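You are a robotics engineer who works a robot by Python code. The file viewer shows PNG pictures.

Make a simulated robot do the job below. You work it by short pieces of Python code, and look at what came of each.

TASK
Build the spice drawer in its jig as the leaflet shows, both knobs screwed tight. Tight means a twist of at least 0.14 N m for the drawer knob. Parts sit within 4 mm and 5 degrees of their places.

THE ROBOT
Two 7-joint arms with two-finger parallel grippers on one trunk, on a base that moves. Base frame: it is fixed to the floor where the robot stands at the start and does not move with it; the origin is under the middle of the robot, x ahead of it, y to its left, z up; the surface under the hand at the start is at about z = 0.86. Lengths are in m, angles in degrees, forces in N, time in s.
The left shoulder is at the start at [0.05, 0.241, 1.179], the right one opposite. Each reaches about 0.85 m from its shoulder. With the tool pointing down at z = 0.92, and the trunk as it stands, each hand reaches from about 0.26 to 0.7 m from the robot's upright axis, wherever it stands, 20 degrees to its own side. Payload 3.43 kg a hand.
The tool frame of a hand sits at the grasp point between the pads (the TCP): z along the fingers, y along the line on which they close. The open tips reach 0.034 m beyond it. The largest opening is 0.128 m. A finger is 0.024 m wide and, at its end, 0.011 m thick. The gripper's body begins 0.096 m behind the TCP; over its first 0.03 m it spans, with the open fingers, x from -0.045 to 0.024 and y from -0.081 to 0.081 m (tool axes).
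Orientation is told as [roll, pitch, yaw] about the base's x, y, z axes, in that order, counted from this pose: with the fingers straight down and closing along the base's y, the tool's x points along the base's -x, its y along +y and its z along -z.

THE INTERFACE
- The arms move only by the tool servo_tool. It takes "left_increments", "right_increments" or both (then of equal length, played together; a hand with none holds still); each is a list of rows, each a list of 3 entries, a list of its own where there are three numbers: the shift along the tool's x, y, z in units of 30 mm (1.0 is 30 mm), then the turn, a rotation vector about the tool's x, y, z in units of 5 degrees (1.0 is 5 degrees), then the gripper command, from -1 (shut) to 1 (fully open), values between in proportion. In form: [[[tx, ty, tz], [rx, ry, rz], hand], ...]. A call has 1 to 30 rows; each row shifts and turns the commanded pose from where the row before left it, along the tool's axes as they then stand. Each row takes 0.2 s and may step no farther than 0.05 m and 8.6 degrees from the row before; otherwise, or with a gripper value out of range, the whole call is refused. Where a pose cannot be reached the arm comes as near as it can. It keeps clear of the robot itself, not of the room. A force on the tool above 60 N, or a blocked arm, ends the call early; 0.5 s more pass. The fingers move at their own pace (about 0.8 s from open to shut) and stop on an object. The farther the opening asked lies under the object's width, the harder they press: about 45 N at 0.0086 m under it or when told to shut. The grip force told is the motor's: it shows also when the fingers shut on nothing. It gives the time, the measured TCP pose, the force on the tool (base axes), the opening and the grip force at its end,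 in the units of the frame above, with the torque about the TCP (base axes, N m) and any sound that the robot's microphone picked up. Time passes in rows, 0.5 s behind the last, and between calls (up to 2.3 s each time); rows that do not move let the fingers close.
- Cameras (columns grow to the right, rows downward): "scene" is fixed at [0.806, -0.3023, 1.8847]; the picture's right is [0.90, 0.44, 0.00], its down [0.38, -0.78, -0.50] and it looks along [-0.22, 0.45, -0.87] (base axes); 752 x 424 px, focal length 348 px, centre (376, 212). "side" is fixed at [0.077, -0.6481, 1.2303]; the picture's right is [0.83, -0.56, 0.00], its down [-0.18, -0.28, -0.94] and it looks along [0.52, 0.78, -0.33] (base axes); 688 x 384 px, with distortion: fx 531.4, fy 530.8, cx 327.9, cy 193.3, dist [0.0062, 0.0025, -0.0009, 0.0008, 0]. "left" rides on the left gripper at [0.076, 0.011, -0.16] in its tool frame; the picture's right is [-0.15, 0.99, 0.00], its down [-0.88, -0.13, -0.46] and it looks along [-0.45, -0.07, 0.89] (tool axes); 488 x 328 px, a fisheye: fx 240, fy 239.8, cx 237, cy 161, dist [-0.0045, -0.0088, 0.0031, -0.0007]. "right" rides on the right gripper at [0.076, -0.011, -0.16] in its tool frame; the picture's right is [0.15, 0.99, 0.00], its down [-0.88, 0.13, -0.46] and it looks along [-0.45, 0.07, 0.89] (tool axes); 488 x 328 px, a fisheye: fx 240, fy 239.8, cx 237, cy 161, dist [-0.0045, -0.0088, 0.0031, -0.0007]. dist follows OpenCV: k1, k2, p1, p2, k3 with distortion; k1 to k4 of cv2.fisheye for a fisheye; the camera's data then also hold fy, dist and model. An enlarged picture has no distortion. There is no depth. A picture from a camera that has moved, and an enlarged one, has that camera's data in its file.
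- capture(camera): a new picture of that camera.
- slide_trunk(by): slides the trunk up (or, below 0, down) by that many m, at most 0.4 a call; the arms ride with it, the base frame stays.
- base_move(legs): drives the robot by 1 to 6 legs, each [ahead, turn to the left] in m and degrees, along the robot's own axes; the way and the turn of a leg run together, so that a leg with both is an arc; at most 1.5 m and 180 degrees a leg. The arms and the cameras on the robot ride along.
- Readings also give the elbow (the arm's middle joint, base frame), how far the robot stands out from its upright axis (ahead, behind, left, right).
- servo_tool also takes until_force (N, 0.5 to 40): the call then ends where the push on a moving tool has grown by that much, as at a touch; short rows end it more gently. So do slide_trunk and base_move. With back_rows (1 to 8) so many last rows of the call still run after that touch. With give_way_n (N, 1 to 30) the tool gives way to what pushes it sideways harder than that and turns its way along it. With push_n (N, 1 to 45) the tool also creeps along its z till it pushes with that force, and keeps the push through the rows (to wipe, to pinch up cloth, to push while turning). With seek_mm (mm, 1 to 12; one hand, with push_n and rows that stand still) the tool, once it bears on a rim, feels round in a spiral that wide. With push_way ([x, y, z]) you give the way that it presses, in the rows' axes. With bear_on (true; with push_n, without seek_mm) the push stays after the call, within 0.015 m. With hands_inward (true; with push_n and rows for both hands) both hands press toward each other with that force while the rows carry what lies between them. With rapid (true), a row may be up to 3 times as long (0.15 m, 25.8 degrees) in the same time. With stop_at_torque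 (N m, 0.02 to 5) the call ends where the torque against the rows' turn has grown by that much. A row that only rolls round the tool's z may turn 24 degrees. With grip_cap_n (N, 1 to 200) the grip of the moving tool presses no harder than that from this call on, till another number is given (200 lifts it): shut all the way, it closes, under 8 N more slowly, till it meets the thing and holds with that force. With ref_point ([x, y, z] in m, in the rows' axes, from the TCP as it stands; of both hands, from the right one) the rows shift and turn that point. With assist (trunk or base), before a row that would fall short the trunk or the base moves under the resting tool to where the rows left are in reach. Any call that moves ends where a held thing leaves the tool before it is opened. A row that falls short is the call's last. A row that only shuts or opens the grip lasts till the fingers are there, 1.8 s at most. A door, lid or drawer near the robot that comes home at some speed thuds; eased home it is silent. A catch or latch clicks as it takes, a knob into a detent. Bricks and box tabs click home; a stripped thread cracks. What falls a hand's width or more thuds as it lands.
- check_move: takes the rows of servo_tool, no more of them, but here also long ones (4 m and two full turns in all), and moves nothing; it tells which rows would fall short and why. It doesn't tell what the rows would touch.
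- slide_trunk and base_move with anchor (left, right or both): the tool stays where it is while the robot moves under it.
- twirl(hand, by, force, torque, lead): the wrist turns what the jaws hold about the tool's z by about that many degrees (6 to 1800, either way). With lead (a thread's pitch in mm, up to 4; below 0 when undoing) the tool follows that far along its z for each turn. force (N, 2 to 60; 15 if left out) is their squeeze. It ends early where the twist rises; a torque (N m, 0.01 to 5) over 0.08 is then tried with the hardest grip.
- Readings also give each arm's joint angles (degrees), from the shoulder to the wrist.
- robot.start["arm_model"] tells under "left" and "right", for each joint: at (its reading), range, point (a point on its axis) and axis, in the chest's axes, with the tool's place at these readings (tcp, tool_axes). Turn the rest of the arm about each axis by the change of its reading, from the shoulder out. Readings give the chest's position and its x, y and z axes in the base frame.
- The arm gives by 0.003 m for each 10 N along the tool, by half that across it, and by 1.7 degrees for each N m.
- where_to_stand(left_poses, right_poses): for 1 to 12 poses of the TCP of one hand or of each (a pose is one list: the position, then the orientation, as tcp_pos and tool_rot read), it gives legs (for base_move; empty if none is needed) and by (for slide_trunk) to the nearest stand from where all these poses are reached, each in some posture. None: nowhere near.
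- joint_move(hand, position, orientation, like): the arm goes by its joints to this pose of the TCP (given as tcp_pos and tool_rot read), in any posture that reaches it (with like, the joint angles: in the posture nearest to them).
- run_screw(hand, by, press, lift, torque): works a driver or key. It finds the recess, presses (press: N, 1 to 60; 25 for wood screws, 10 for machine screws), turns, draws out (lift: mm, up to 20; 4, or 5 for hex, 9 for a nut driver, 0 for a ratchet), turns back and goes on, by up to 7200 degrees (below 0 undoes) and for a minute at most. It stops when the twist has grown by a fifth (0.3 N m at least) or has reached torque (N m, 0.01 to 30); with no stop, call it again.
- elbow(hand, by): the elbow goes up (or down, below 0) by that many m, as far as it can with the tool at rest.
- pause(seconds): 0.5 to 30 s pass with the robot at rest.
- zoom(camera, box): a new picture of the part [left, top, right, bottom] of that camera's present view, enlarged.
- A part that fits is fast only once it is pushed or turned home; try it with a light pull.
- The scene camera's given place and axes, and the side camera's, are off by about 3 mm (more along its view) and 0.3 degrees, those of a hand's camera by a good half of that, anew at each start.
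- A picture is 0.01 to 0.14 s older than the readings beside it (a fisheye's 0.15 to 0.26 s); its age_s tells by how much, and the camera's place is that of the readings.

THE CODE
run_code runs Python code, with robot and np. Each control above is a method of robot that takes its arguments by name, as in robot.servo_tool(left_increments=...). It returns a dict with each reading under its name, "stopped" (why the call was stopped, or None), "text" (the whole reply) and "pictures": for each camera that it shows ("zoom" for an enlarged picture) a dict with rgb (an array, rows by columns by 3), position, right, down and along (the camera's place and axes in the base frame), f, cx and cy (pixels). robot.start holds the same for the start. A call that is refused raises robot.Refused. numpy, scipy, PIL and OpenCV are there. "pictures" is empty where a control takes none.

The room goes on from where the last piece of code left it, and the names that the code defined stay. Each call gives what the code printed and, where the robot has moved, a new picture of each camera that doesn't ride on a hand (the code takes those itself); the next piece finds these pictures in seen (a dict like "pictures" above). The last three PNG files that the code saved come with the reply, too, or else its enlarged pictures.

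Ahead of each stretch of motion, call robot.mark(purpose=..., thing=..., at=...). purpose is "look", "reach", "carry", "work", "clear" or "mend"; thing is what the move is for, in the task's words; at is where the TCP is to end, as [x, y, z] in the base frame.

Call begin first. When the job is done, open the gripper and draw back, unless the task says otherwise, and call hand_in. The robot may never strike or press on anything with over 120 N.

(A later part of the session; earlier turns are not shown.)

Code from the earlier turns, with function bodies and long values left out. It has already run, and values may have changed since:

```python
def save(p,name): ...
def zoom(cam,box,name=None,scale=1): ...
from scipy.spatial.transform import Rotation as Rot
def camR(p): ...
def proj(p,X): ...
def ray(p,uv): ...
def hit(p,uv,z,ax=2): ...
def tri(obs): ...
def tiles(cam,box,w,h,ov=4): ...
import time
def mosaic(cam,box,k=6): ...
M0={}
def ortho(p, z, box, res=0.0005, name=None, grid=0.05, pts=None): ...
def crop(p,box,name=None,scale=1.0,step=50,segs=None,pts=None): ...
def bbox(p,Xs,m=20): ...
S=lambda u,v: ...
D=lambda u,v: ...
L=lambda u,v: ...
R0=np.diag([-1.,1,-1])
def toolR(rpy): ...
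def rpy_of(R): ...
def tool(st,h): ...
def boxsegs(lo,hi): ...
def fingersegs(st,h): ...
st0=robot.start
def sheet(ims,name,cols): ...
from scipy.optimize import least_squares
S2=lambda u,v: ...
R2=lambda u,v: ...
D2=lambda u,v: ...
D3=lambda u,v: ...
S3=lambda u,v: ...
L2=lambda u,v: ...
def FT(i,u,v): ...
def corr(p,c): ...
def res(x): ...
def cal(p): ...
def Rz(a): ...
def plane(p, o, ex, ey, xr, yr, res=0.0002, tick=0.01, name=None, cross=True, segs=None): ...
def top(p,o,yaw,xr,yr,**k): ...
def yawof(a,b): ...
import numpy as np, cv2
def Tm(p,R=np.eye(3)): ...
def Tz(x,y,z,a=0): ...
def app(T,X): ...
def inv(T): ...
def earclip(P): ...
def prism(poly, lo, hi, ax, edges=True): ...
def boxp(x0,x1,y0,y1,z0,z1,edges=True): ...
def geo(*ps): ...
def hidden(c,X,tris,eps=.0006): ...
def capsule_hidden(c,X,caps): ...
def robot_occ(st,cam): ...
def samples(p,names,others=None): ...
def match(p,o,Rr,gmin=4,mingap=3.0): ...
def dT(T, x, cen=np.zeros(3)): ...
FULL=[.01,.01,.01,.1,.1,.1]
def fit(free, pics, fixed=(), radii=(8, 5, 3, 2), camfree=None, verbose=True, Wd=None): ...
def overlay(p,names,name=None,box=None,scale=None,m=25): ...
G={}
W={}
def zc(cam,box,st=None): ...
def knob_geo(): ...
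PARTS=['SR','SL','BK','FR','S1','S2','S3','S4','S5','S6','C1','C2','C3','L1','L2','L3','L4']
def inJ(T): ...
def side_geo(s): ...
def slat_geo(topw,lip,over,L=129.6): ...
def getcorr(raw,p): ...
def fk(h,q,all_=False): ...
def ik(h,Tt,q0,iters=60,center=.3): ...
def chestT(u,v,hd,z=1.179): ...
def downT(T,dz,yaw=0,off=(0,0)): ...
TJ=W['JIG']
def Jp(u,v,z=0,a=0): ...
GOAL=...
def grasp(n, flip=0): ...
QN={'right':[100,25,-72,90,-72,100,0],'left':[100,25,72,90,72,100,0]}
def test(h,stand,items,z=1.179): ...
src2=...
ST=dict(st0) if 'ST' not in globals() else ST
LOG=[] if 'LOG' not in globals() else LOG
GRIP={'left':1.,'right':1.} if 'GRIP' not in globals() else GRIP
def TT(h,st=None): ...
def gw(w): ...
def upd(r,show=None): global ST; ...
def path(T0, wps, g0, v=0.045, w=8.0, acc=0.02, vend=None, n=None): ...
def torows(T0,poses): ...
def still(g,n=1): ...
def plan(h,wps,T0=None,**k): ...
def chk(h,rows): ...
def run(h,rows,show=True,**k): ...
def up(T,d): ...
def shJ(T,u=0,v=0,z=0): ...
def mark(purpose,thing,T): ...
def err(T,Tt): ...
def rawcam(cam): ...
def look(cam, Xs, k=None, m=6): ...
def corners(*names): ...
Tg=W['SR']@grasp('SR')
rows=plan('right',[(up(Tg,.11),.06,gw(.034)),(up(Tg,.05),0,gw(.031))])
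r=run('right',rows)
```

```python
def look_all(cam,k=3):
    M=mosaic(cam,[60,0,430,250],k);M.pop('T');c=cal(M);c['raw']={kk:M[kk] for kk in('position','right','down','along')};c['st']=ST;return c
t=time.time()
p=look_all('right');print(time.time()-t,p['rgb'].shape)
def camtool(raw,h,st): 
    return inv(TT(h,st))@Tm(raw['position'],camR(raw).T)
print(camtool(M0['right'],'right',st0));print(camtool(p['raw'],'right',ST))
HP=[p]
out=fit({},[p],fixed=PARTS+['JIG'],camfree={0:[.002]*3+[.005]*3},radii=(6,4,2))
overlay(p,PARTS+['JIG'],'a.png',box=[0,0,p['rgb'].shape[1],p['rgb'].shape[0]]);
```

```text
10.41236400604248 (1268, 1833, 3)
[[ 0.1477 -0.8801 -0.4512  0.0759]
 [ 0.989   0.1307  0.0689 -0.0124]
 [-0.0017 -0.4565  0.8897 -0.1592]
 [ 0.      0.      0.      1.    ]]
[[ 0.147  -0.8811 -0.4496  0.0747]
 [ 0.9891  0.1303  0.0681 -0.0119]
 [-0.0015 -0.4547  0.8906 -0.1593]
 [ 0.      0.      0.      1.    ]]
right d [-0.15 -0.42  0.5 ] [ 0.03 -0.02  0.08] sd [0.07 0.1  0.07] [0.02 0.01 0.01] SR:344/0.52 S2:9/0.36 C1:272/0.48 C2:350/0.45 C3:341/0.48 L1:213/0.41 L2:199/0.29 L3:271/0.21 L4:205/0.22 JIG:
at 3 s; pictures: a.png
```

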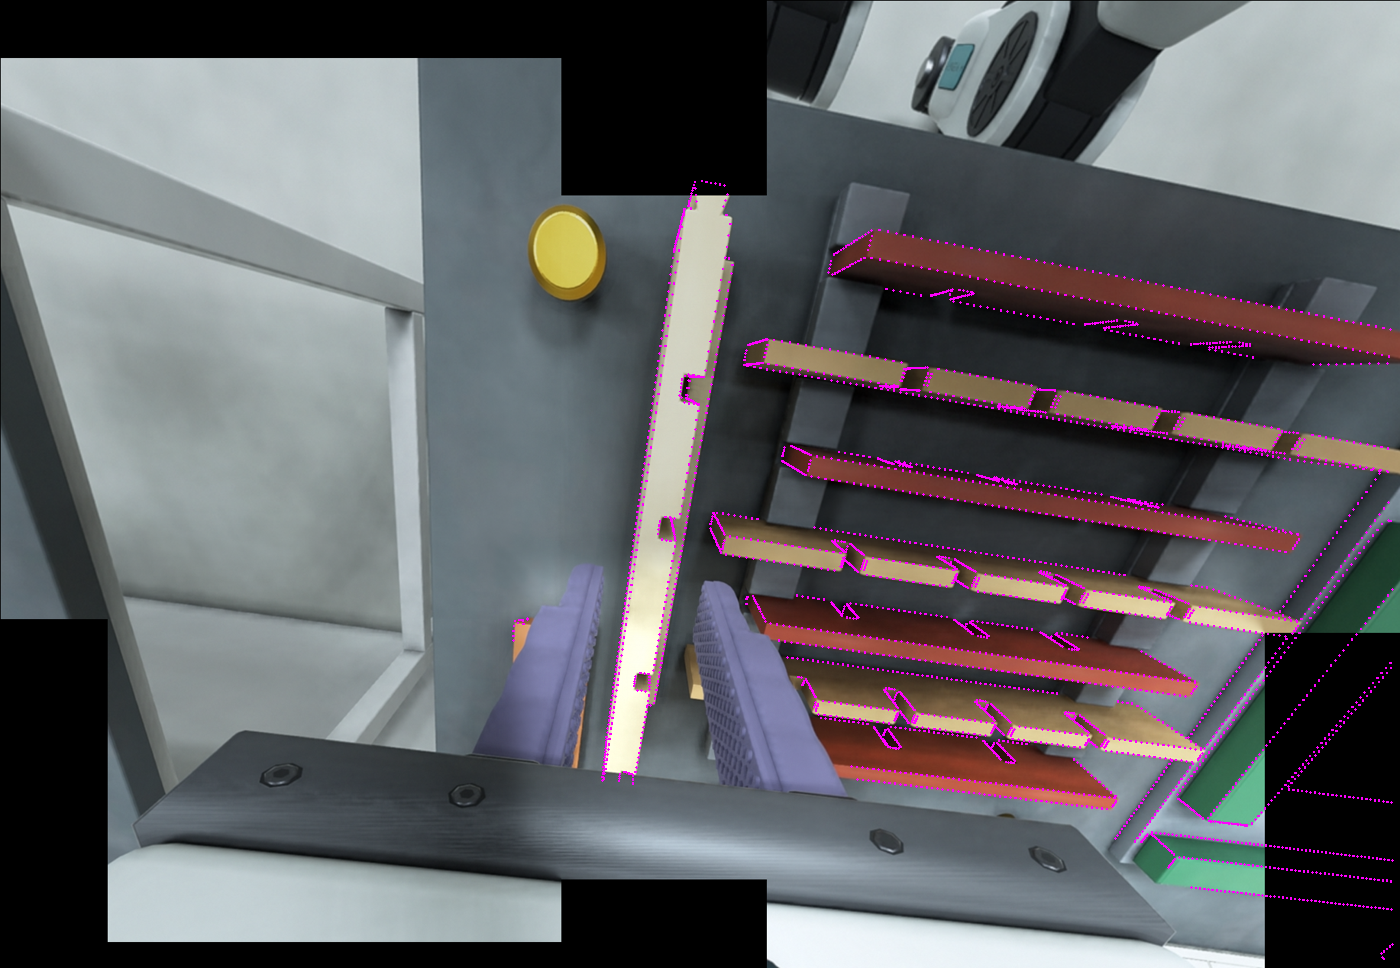

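```python
HELD={}
def pick(h,n,Tg,wexp,tol=.004):
    rows=plan(h,[(Tg,0,None)],v=.02,acc=.012)+still(GRIP[h])+still(-1.)
    r=run(h,rows)
    w=ST[h+'_grip_width']
    ok=abs(w-wexp)<tol and not r.get('stopped')
    HELD[h]=(n,inv(TT(h))@W[n]);print('grip',w,ok,err(TT(h),Tg));return ok
def sync():
    for h,(n,A) in HELD.items(): W[n]=TT(h)@A
def baseT(st=None):
    x,y,a=(ST if st is None else st)['robot x, y, heading'];return Tz(x,y,0,a)
def standT(u,v,hd): return chestT(u,v,hd,0)
SA=standT(-.24,-.176,30)
ok=pick('right','SR',Tg,.014)
if ok:
    Tc=baseT()@inv(SA)@up(GOAL['SR']@grasp('SR'),.095)
    print(Tc[:3,3],rpy_of(Tc[:3,:3]))
    mark('carry','right side panel',up(GOAL['SR']@grasp('SR'),.0))
    rows=plan('right',[(up(Tg,.106),.04,None),(Tc,0,None)],v=.04)
    chk('right',rows)
    r=run('right',rows);sync()
```

```text
t 4.5 right [0.5037, -0.1786, 0.9345] [-0.3, -0.1, 5.3] F [0.0, -1.8, -0.9] M [0.0, 0.01, -0.01] w 0.0142 44.6 q [90.3, 36.5, -91.9, 90.8, -90.0, 88.4, -131.1]
  > right joints allow a turn about the tool's z of: [300.0, -40.0]
grip 0.0142 True (array([0.76, 0.3 , 1.6 ]), array([-0.3 , -0.1 , -0.06]))
[ 0.3588 -0.1626  1.0391] [  0.    0.  -29.9]
9 rows: every row is in reach
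t 6.7 right [0.3561, -0.1633, 1.0387] [0.2, 0.0, -30.1] F [-0.7, -0.1, -2.1] M [0.01, -0.01, 0.0] w 0.0142 45.0 q [103.3, 46.0, -85.2, 122.4, -74.5, 96.8, -72.3]
  > right joints allow a turn about the tool's z of: [250.0, -100.0]
at 7 s; pictures: scene, side
```

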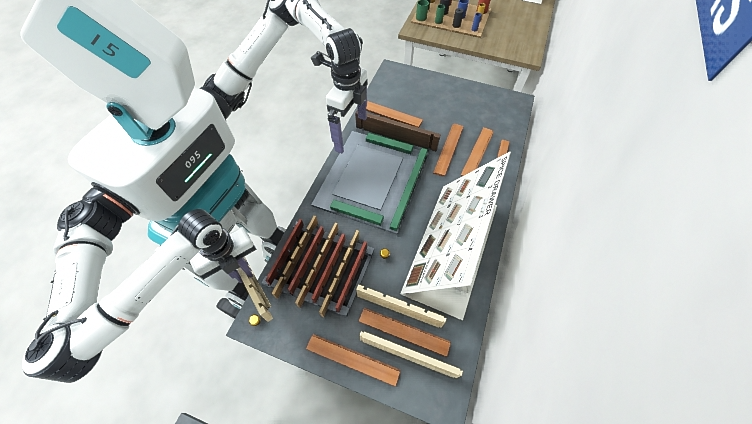

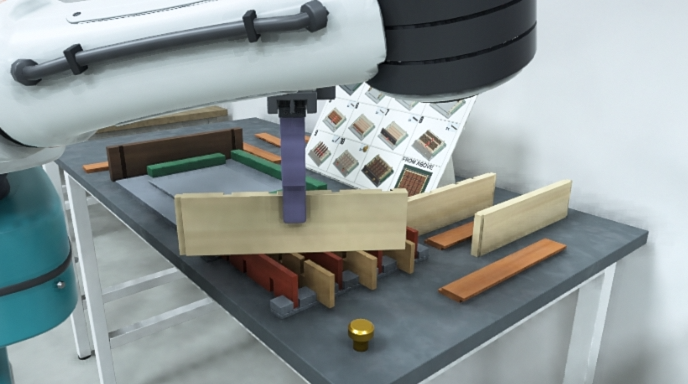

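```python
C=Tm([.37,-.0434,1.1241],R0)
for s0,Tt,s1 in zip([st0]+LOG[:2],[up(Tg,.05),Tg,Tc],LOG):
    C=C@inv(TT('right',s0))@Tt;print('vs chain',err(TT('right',s1),C),'vs aim',err(TT('right',s1),Tt))
def legT(a,t):
    r=np.radians(t)
    return Tz(a,0,0,0) if abs(t)<1e-6 else Tz(a*np.sin(r)/r,a*(1-np.cos(r))/r,0,t)
def legsT(legs):
    T=np.eye(4)
    for a,t in legs: T=T@legT(a,t)
    return T
def yawT(T): return np.degrees(np.arctan2(T[1,0],T[0,0]))
def solve_legs(target,f,x0):
    Dl=inv(baseT())@target
    def rs(x):
        E=inv(Dl)@legsT(f(x));return [E[0,3],E[1,3],yawT(E)/200]
    s=least_squares(rs,x0);return [[round(float(a),4),round(float(t),2)] for a,t in f(s.x)]
legs=solve_legs(SA,lambda x:[[.03,x[0]],[x[1],x[2]]],[70,.15,-35]);print(legs)
T=baseT()
for a,t in legs:
    for k in range(4):
        T=T@legT(a/4,t/4);A=inv(TJ)@T;print(A[:2,3],yawT(A))
```

```text
vs chain (array([ 0.69, -1.05, -0.7 ]), array([ 0.11,  0.21, -0.06])) vs aim (array([ 0.96, -0.83, -0.7 ]), array([ 0.2 ,  0.1 , -0.06]))
vs chain (array([ 1.27, -0.66,  0.91]), array([-0.19,  0.11, -0.11])) vs aim (array([0.76, 0.3 , 1.6 ]), array([-0.3 , -0.1 , -0.06]))
vs chain (array([-1.19, -0.45,  0.65]), array([-0.03, -0.01, -0.31])) vs aim (array([-2.71, -0.42, -0.44]), array([ 0.16, -0.11, -0.2 ]))
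[[0.03, 82.94], [0.154, -47.95]]
[-0.3426 -0.3126] 15.73772872268725
[-0.3359 -0.3093] 36.47272872268726
[-0.3308 -0.3038] 57.20772872268726
[-0.328  -0.2969] 77.94272872268725
[-0.3161 -0.2604] 65.95522872268725
[-0.2968 -0.2271] 53.96772872268725
[-0.2711 -0.1986] 41.98022872268725
[-0.24  -0.176] 29.99272872268724
at 7 s; pictures: none, as the robot has not moved
```

```python
legs=solve_legs(SA,lambda x:[[0,x[0]],[x[1],x[2]]],[70,.15,-35]);print(legs)
CMD={'right':C,'left':Tm([.4415,.2899,1.1749],toolR([0,0,.1]))}
def drive(legs,**k):
    B0=baseT();r=upd(robot.base_move(legs=legs,**k),'both');B1=baseT()
    for h in CMD: CMD[h]=B1@inv(B0)@CMD[h]
    A=inv(W['JIG'])@B1;print('stand',A[:2,3],yawT(A),ST['stands out'],ST['chest position']);sync();return r
r=drive(legs)
print(err(TT('right'),GOAL['SR']@grasp('SR')),err(TT('right'),CMD['right']))
```

```text
[[0.0, 77.57], [0.18, -42.57]]
t 12.7 left [0.298, 0.6358, 1.1755] [0.0, 0.0, 34.7] F [0.8, 1.0, -0.3] M [-0.01, 0.01, 0.02] w 0.1281 0.1 q [-33.1, 135.9, 51.4, 90.4, 127.3, -96.3, 34.8]
t 12.7 right [0.4841, 0.2132, 1.0379] [0.1, 0.1, 4.9] F [-0.3, 0.2, -1.4] M [-0.03, -0.02, 0.0] w 0.0142 45.4 q [103.2, 45.9, -85.2, 122.1, -74.5, 96.9, -72.5]
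stand [-0.2384 -0.1755] 29.802728722687245 [0.489, 0.28, 0.52, 0.511] [0.0971, 0.145, 1.1786]
(array([-1.05, -6.64, 93.76]), array([ 0.1,  0.1, -0.2])) (array([-1.55, -4.9 , -0.15]), array([-0.12,  0.08, -0.11]))
at 13 s; pictures: scene, side
```

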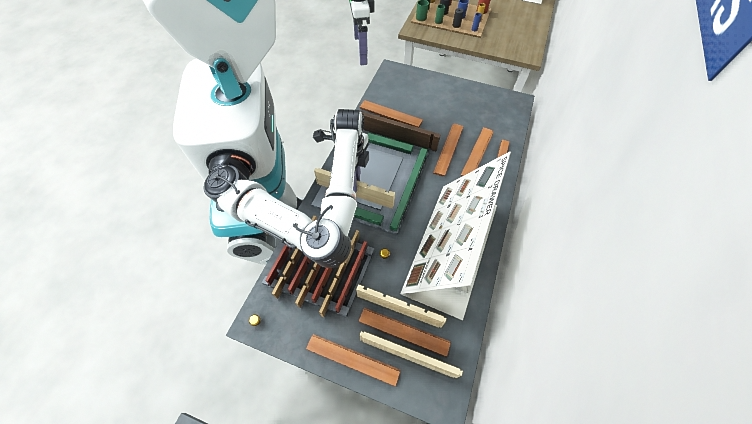

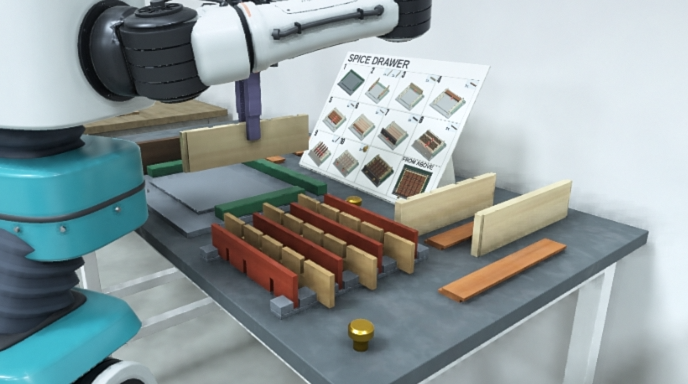

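```python
print(ST['robot x, y, heading'],ST['chest position'],ST['chest axes'])
def chestM(st=None):
    st=ST if st is None else st;A=np.array(st['chest axes']);return Tm(st['chest position'],Rz(np.degrees(np.arctan2(A[0,1],A[0,0]))))
for h in CMD: CMD[h]=TT(h)
def look_hand(cam,k=3,box=(70,0,420,250)):
    # tiles laid so that the pinhole mosaic has no holes along the middle
    M=mosaic(cam,box,k);M.pop('T');c=cal(M);c['raw']={kk:M[kk] for kk in('position','right','down','along')};c['st']=ST;return c
t=time.time()
ps=[look('scene',corners('SR','JIG')),look('side',corners('SR')),look_hand('right')];print(time.time()-t)
Wb=W['SR'].copy()
out=fit({'SR':FULL},ps,fixed=['JIG','FR','C1','C2','C3','L1','L2','L3','L4'],camfree={2:[.001]*3+[.002]*3},radii=(8,5,3,2))
print(err(W['SR'],GOAL['SR']))
ps[2]['W']=None;ps[2].pop('W');HP.append(ps[2])
for p,n in zip(ps,'abc'): overlay(p,['SR','JIG'],n+'.png')
```

```text
[0.0976, 0.1475, 34.9] [0.0971, 0.145, 1.1786] [[0.8226, 0.5687, -0.0002], [-0.5687, 0.8226, 0.0002], [0.0003, 0.0, 1.0]]
17.80968427658081
SR d [-0.38  0.96  0.13] [-0.18  0.01 -0.09] sd [0.04 0.06 0.03] [0.05 0.02 0.02] scene:166/0.43 side:361/0.59 right:208/0.70
right d [-0.01 -1.41 -0.01] [-0.07 -0.05  0.12] sd [0.06 0.1  0.04] [0.02 0.01 0.01] SR:208/0.70 JIG:906/0.65 FR:151/0.47 C1:237/0.46 C2:254/0.40 C3:351/0.54 L1:160/0.60 L2:77/0.48 L3:229/0.29 L4
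(array([-2.36, -5.42, 92.28]), array([ 0.22,  0.23, -0.23]))
at 13 s; pictures: a.png, b.png, c.png
```

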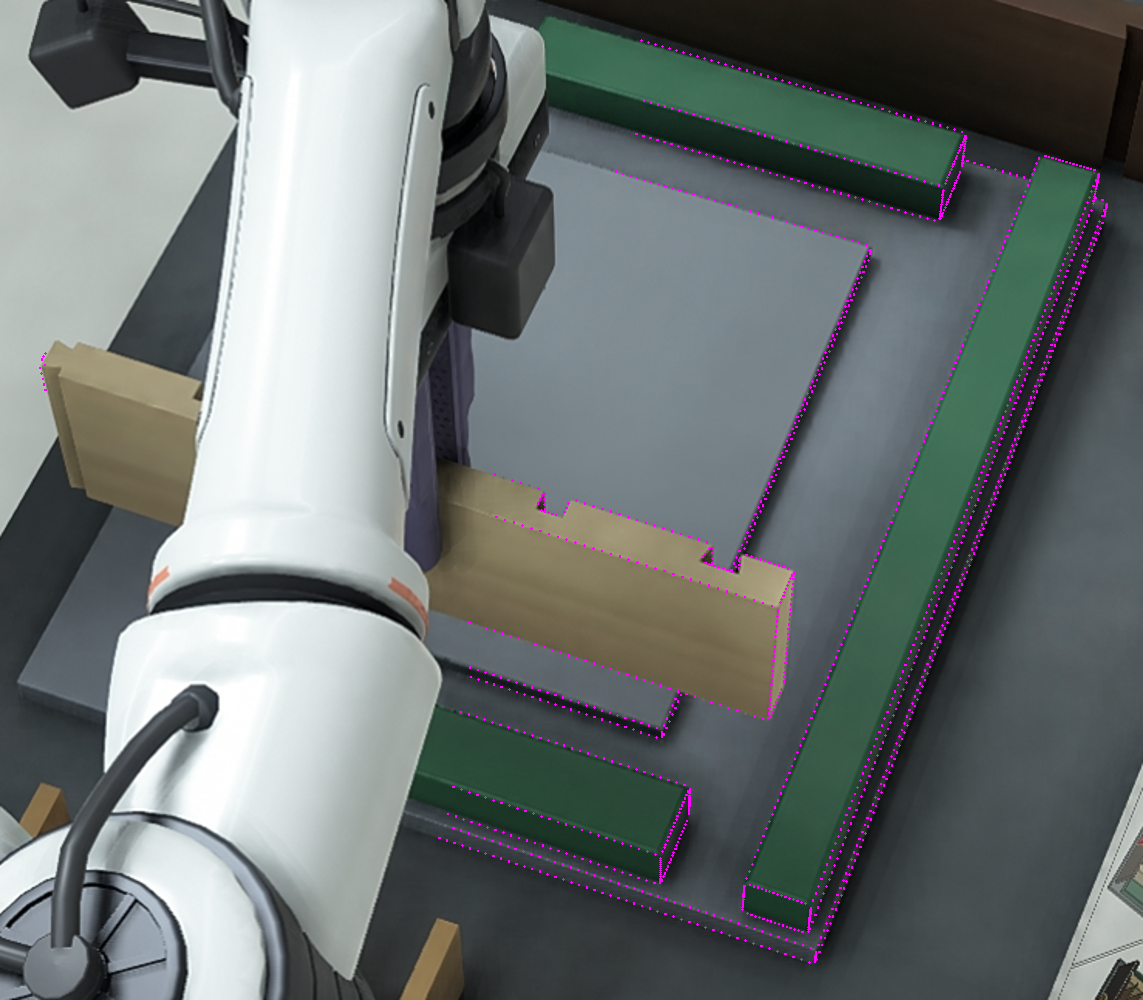

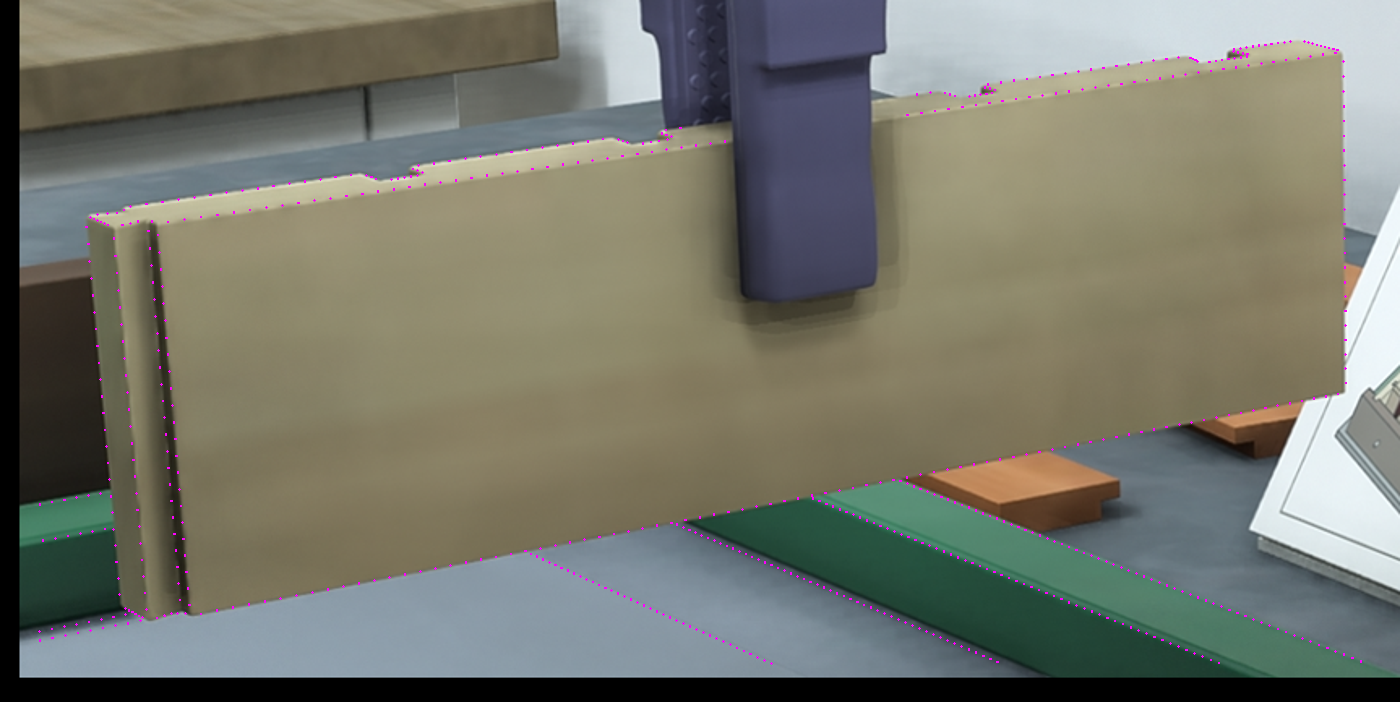

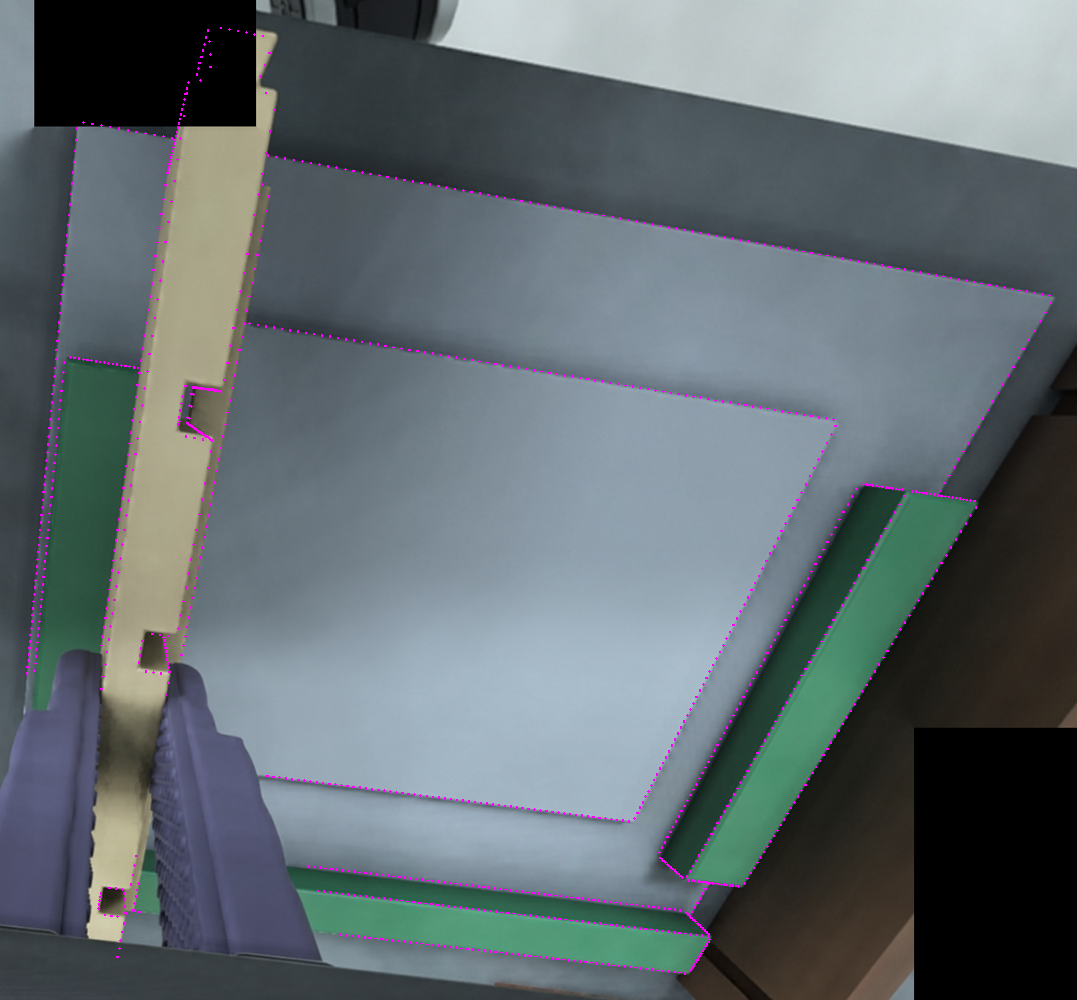

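```python
def rehold(h):
    n=HELD[h][0];HELD[h]=(n,inv(TT(h))@W[n])
def hplan(h,wps,**k):
    n,A=HELD[h];return plan(h,[(T@inv(A),b,None) for T,b in wps],**k)
def hmove(h,wps,pk={},**k):
    r=run(h,hplan(h,wps,**pk),**k);sync();return r
ALLFIX=lambda *ex:[n for n in PARTS+['JIG'] if n not in ex and n not in [v[0] for v in HELD.values()]]
def measure(h,free=None,cams=('scene','side','hand'),extra=(),radii=(6,4,2),show='abc',goal=None):
    n=HELD[h][0] if h in HELD else None
    fr={n:FULL} if n else {}
    fr.update(free or {});ps=[];cf={}
    for c in cams:
        if c in('scene','side'): ps.append(look(c,corners(*fr,*extra)))
        else:
            cf[len(ps)]=[.001]*3+[.002]*3;ps.append(look_hand(h if c=='hand' else c))
    out=fit(fr,ps,fixed=ALLFIX(*fr),camfree=cf,radii=radii)
    for i in cf: HP.append({k:v for k,v in ps[i].items() if k not in('rgb','fl')})
    if n: rehold(h)
    for m in fr:
        if m in GOAL: print(m,'to goal',*err(W[m],GOAL[m]))
    for p,nm in zip(ps,show):
        if nm!='-': overlay(p,list(fr)+list(extra),nm+'.png')
    return ps
rehold('right')
GOAL['SR']=Jp(155.5,-137.9);GOAL['SL']=Jp(155.5,137.9)
hmove('right',[(shJ(GOAL['SR'],-2,2,40),.03),(shJ(GOAL['SR'],-1.5,1.2,10),0)],dict(v=.025))
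print(err(W['SR'],GOAL['SR']))
ps=measure('right',show='a-c',extra=['JIG'])
```

```text
t 14.0 right [0.4853, 0.2199, 0.9558] [0.1, 0.1, 4.8] F [0.3, 0.2, -1.4] M [0.02, -0.02, 0.02] w 0.0142 44.8 q [93.6, 45.5, -91.2, 124.0, -87.1, 89.6, -71.7]
  > right joints allow a turn about the tool's z of: [240.0, -100.0]
(array([-0.57,  1.24, 10.18]), array([ 0.22,  0.23, -0.33]))
SR d [-0.31  0.8  -0.36] [0.46 0.05 0.03] sd [0.04 0.08 0.03] [0.09 0.02 0.03] scene:147/0.43 side:313/0.48 right:67/0.96
right d [-0.87  0.03 -3.46] [-0.1   0.01  0.13] sd [0.06 0.09 0.03] [0.02 0.01 0.01] SR:67/0.96 FR:21/0.20 C1:143/0.45 C2:195/0.38 C3:230/0.38 L1:21/0.71 L2:56/0.54 L3:161/0.32 L4:130/0.31 JIG:63
SR to goal [-0.8   2.06  9.82] [ 0.69  0.24 -0.3 ]
at 14 s; pictures: scene, side, a.png, c.png
```

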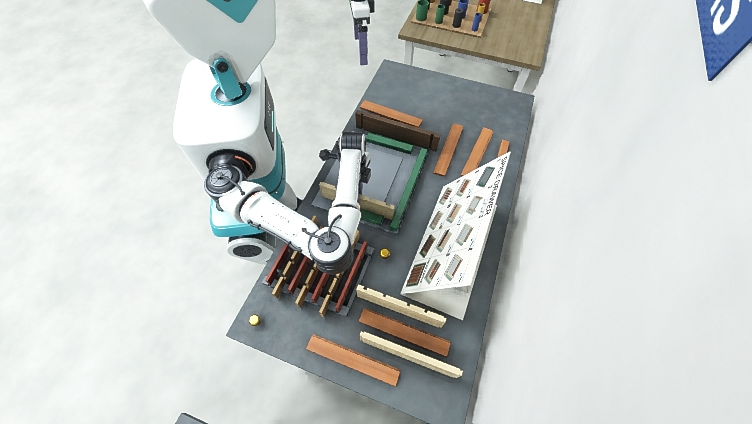

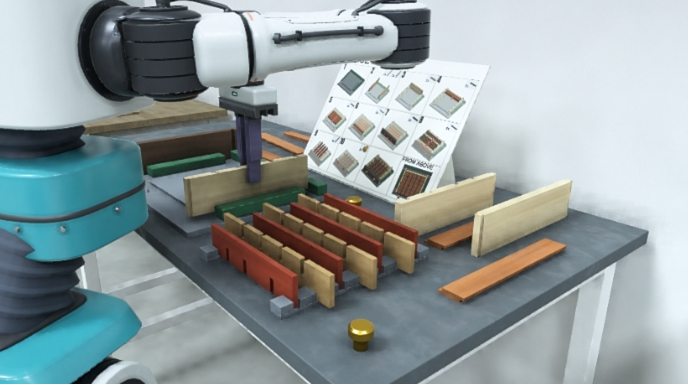

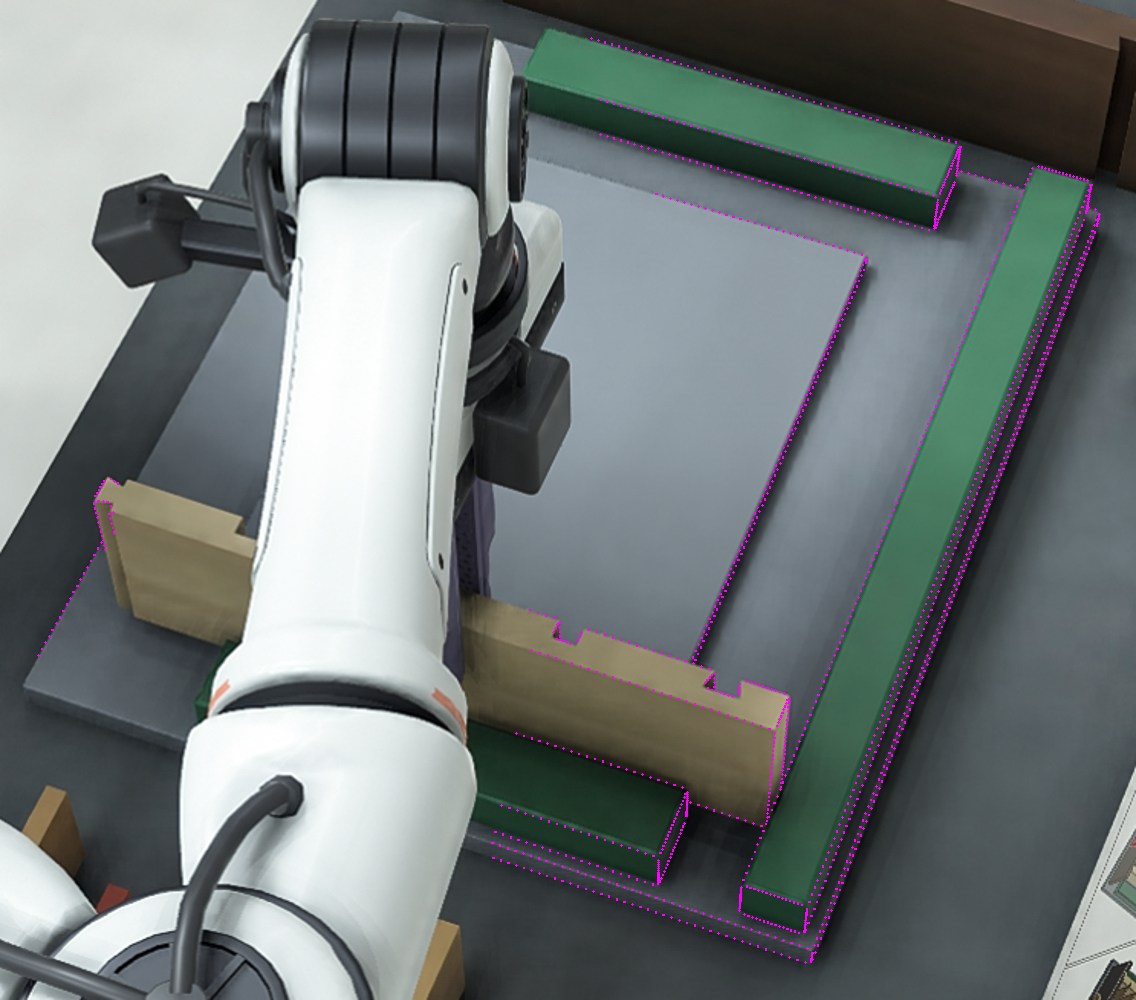

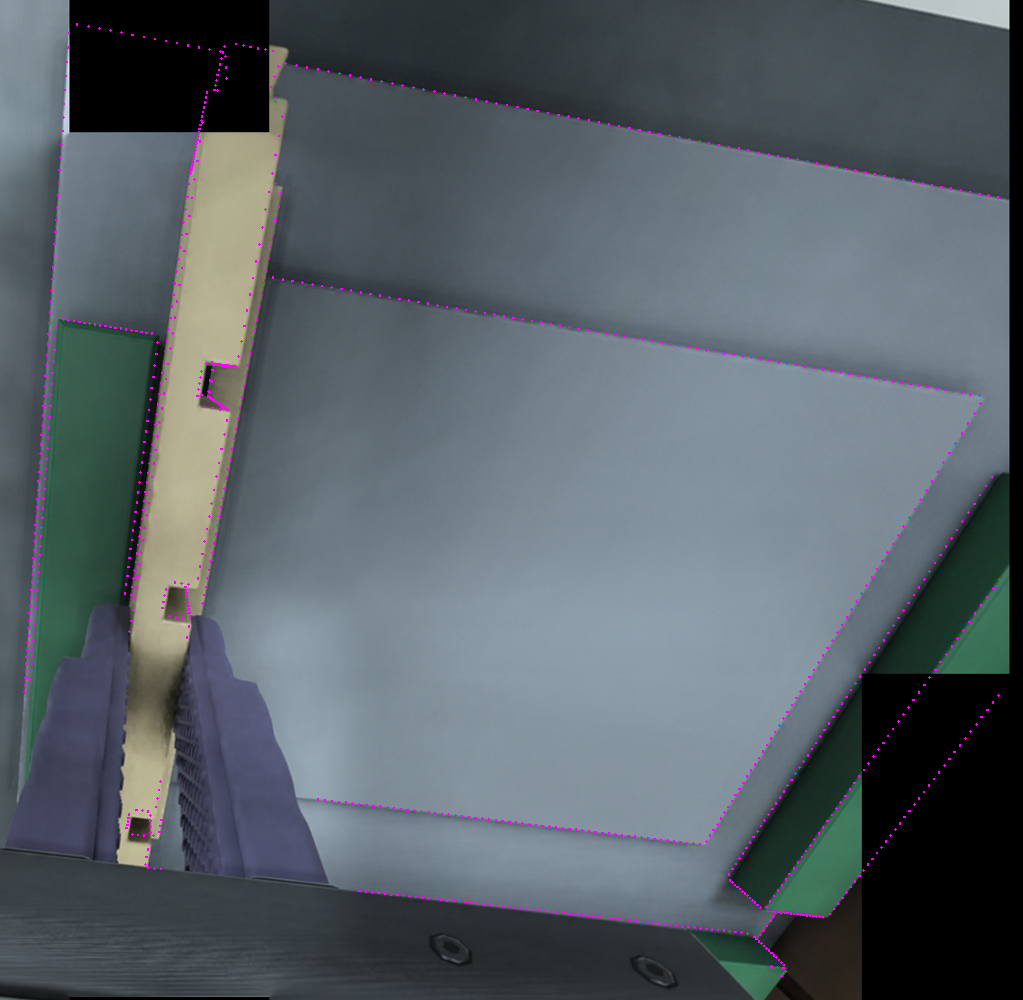

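```python
r=robot.capture(camera='right');print(r.keys(),r['text'],r['pictures']['right']['position'],ps[2]['raw']['position'])
HP.pop()
ps=measure('right',show='--c',extra=['JIG'])
print(robot.check_move(right_increments=still(-1.)))
```

```text
dict_keys(['stopped', 'text', 'taken', 'pictures']) taken [0.4117 0.2037 1.1147] [0.4117 0.2037 1.1147]
SR d [ 0.05 -0.35 -0.07] [-0.59 -0.05 -0.03] sd [0.04 0.07 0.03] [0.06 0.02 0.02] scene:146/0.56 side:318/0.49 right:195/0.85
right d [-0.95  0.01 -3.44] [-0.1  -0.    0.13] sd [0.06 0.1  0.03] [0.02 0.01 0.01] SR:195/0.85 FR:21/0.22 C1:143/0.47 C2:192/0.37 C3:231/0.38 L1:22/0.65 L2:56/0.52 L3:161/0.32 L4:129/0.29 JIG:6
SR to goal [-0.78  1.71  9.75] [ 0.1   0.24 -0.34]
{'stopped': None, 'text': 'every row is in reach', 'every row is in reach': '', 'pictures': {}}
at 14 s; pictures: scene, side, c.png
```

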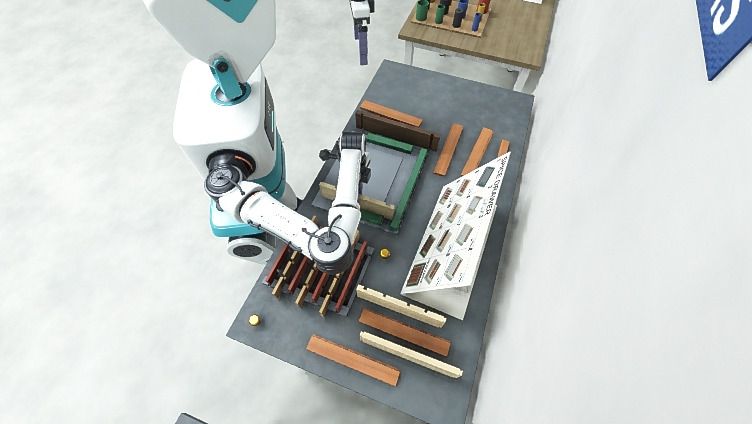

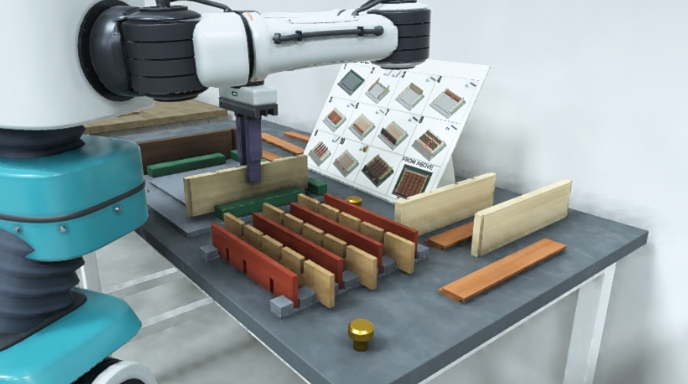

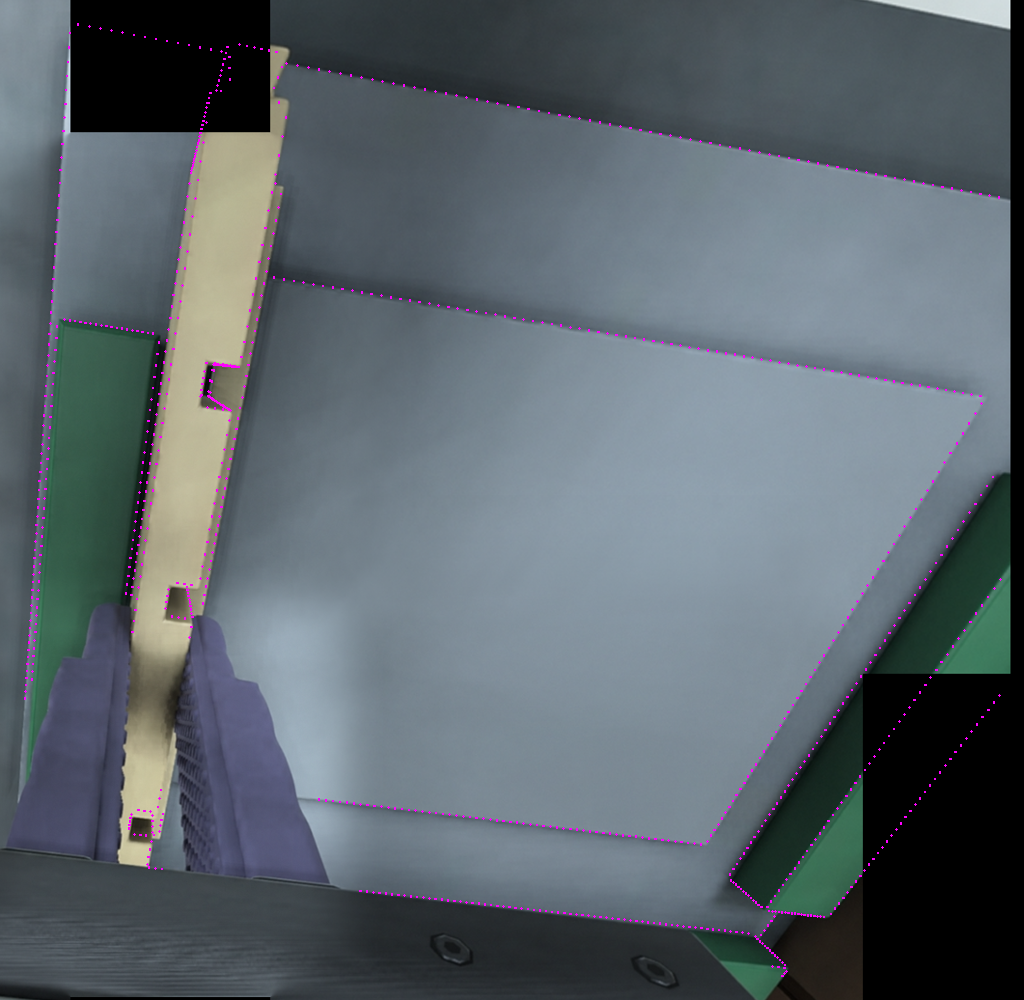

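```python
HP.pop()
def settle(show=None,s=.5):
    r=upd(robot.pause(seconds=s),show);return r
settle('right')
ps=measure('right',show='--c',extra=['JIG'])
```

```text
t 14.5 right [0.4853, 0.22, 0.9561] [0.1, 0.1, 4.8] F [-0.1, -1.0, -1.2] M [-0.02, 0.04, -0.01] w 0.0142 45.0 q [93.6, 45.5, -91.2, 124.0, -87.1, 89.6, -71.7]
SR d [ 0.04  0.07 -0.12] [ 0.11 -0.    0.05] sd [0.04 0.06 0.03] [0.05 0.02 0.02] scene:145/0.31 side:324/0.47 right:211/0.77
right d [-1.03 -1.52 -0.13] [-0.18 -0.02  0.1 ] sd [0.05 0.09 0.03] [0.02 0.01 0.01] SR:211/0.77 SL:8/1.84 FR:20/0.27 C1:137/0.45 C2:188/0.43 C3:220/0.34 L1:14/0.91 L2:55/0.66 L3:157/0.30 L4:127/
SR to goal [-0.74  1.77  9.64] [ 0.21  0.23 -0.28]
at 14 s; pictures: scene, side, c.png
```

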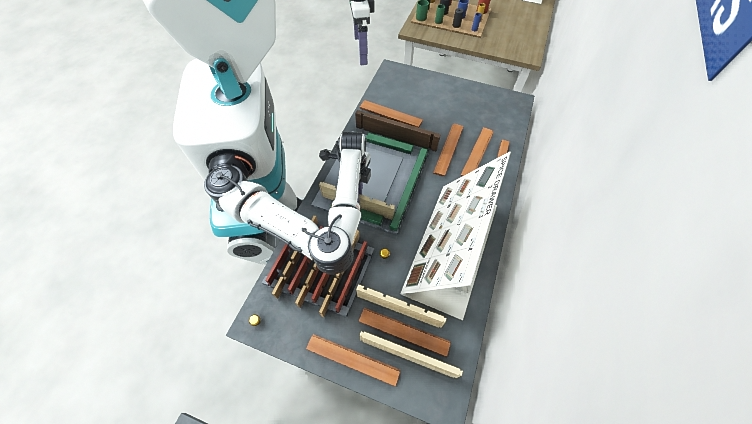

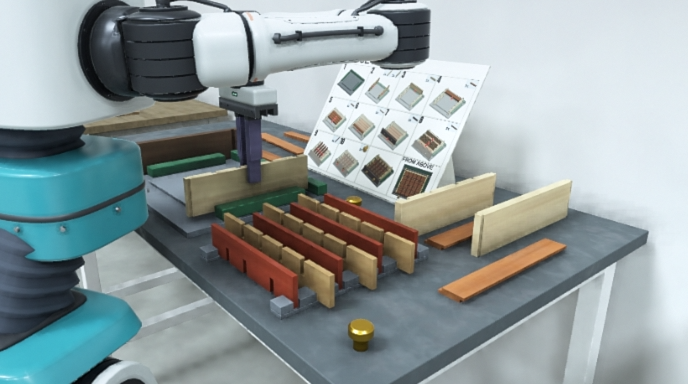

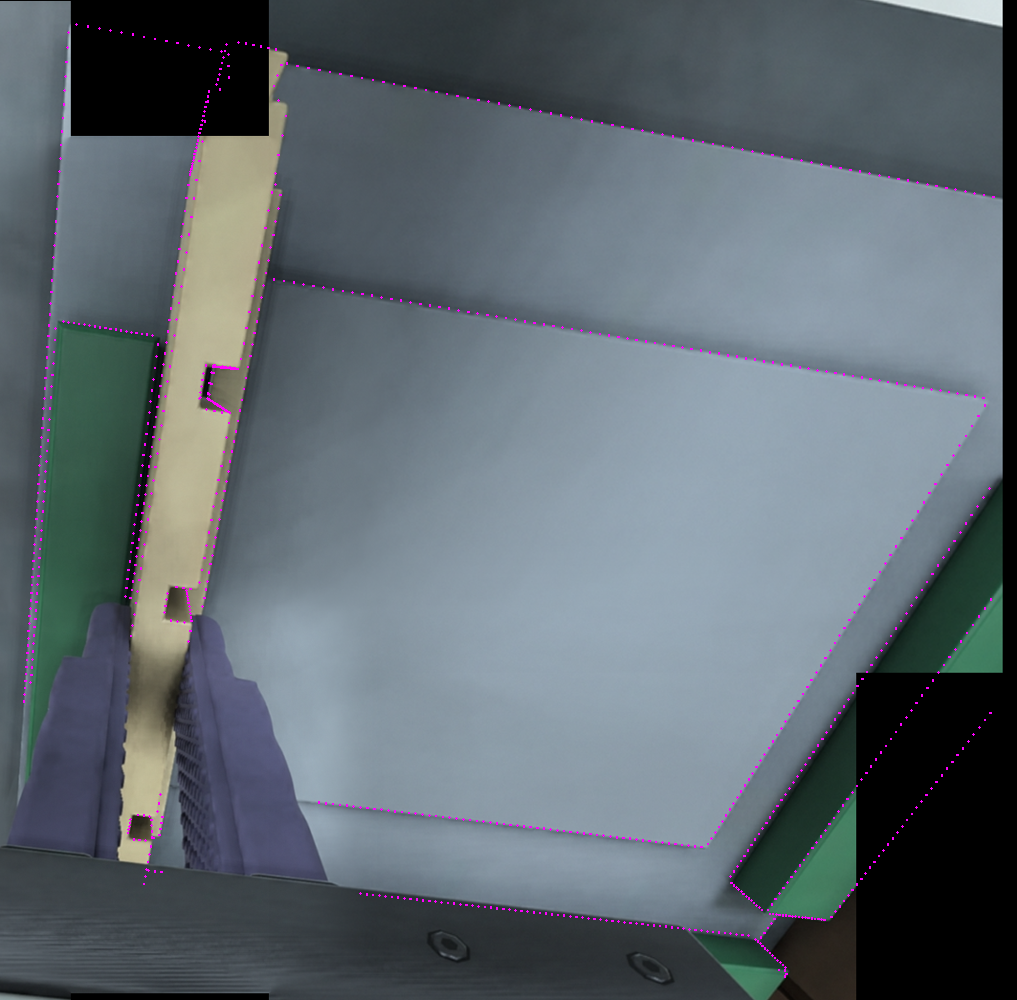

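```python
def lin(h,poses,g=None):
    # part poses, one per row
    n,A=HELD[h];return torows(TT(h),[(T@inv(A),GRIP[h] if g is None else g) for T in poses])
Gs=GOAL['SR']
rows=lin('right',[shJ(Gs,0,0,z) for z in(8.5,7.5,5,2.5,.8,-.5,-1.5,-2.5)])
r=run('right',rows,until_force=4);settle('right');sync()
print(err(W['SR'],Gs))
ps=measure('right',show='-b-',extra=['JIG'])
```

```text
t 16.6 right [0.4854, 0.2187, 0.9463] [-0.3, 0.0, 5.4] F [-0.1, 1.1, -0.1] M [-0.01, -0.02, 0.01] w 0.0142 45.2 q [92.6, 45.4, -91.9, 124.0, -88.5, 89.3, -72.0]
STOPPED stopped in row 8 (right hand): the force on the tool changed by as much as was asked; the commanded pose now lies on the row's line, as far along as the tool got
  > right joints allow a turn about the tool's z of: [240.0, -100.0]
  > stopped in row 8 (right hand): the force on the tool changed by as much as was asked; the commanded pose now lies on the row's line, as far along as the tool got
t 17.1 right [0.4854, 0.2187, 0.9463] [-0.3, 0.0, 5.4] F [0.3, 0.1, 0.1] M [0.0, -0.02, 0.02] w 0.0142 45.3 q [92.7, 45.3, -91.9, 124.0, -88.5, 89.3, -72.0]
(array([-0.63, -0.05, -0.17]), array([-0.19,  0.13,  0.32]))
SR d [0.2  0.35 1.17] [ 0.02 -0.12 -0.09] sd [0.04 0.07 0.03] [0.05 0.02 0.02] scene:140/0.30 side:330/0.48 right:150/0.94
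right d [ 0.22 -0.53  0.12] [-0.03 -0.04  0.1 ] sd [0.05 0.09 0.03] [0.02 0.01 0.01] SR:150/0.94 FR:16/0.29 C1:141/0.50 C2:177/0.39 C3:192/0.40 L1:4/0.54 L2:54/0.56 L3:154/0.27 L4:102/0.33 JIG:47
SR to goal [-0.4   0.28  0.99] [-0.18  0.01  0.23]
at 17 s; pictures: scene, side, b.png
```

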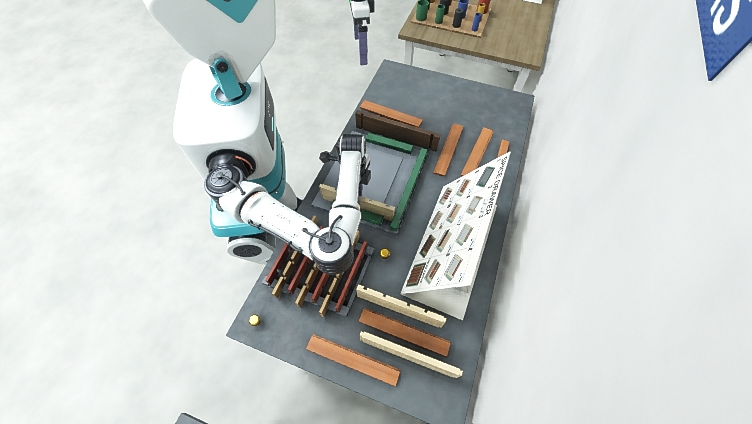

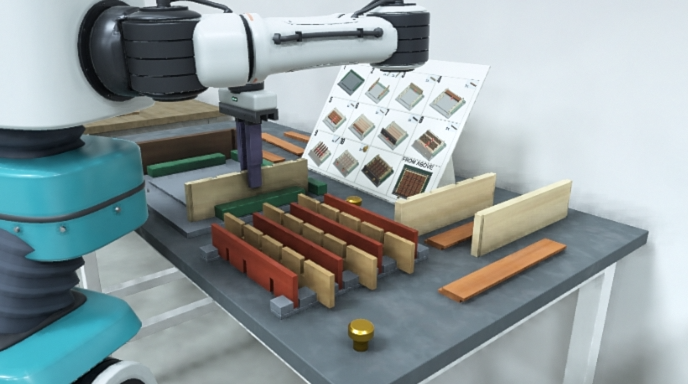

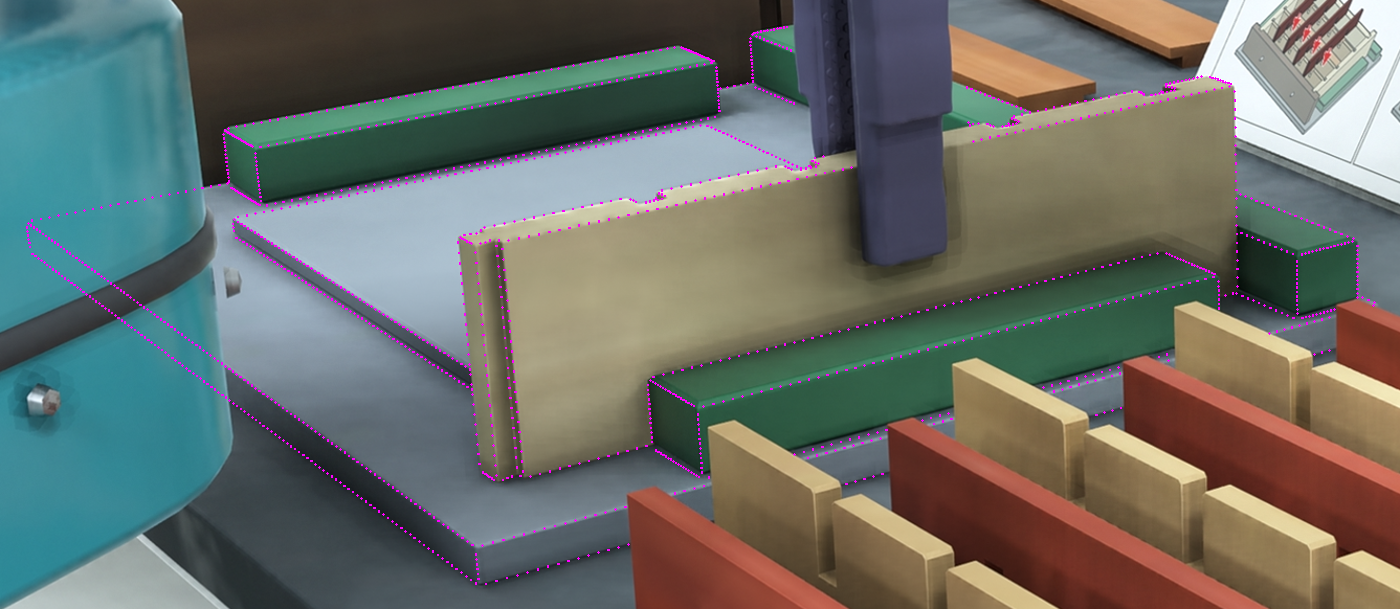

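```python
W['JIG']=up(W['JIG'],.0008);TJ=W['JIG']
G['JIG']=geo(boxp(0,310,-180,180,-12,0),boxp(50,229.8,-119,119,0,5.8),boxp(70,250,145.8,175.4,0,20.6),boxp(70,250,-175.4,-145.8,0,20.6),boxp(280.8,305.2,-175.2,175.2,0,20.6))
for n in GOAL: GOAL[n]=up(GOAL[n],.0009)
Gs=GOAL['SR']
Tt=Jp(155.6,-138.4,.1,-.12)
mark('work','right side panel',Tt@grasp('SR'))
rows=lin('right',[Tt,Tt])
r=run('right',rows);settle('right');sync()
print(err(W['SR'],Gs))
ps=measure('right',show='---',extra=['JIG'])
```

```text
t 17.6 right [0.4849, 0.2196, 0.9465] [-0.1, -0.2, 4.9] F [0.0, 0.8, -0.4] M [-0.01, 0.26, 0.13] w 0.0142 44.9 q [92.6, 45.8, -91.8, 124.4, -88.7, 89.0, -71.7]
  > right joints allow a turn about the tool's z of: [240.0, -100.0]
t 18.1 right [0.4849, 0.2197, 0.9465] [-0.1, -0.2, 4.9] F [0.3, 0.6, 0.8] M [0.06, 0.23, 0.13] w 0.0142 44.6 q [92.6, 45.7, -91.8, 124.4, -88.6, 89.1, -71.7]
(array([-0.54,  1.57,  0.3 ]), array([ 0.02, -0.19, -0.27]))
SR d [ 0.62 -0.13 -0.49] [ 0.56  0.08 -0.24] sd [0.05 0.09 0.04] [0.08 0.02 0.03] scene:127/0.82 side:303/1.03 right:142/1.38
right d [ 0.42 -0.59  0.8 ] [-0.04 -0.18  0.16] sd [0.06 0.11 0.03] [0.02 0.01 0.01] SR:142/1.38 FR:7/0.99 C1:139/0.51 C2:179/0.37 C3:188/0.37 L1:5/1.21 L2:62/0.67 L3:152/0.29 L4:105/0.32 JIG:497
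SR to goal [ 0.07  1.39 -0.19] [ 0.58 -0.16 -0.52]
at 18 s; pictures: scene, side, 229_zoom.png, 230_zoom.png, 231_zoom.png
```

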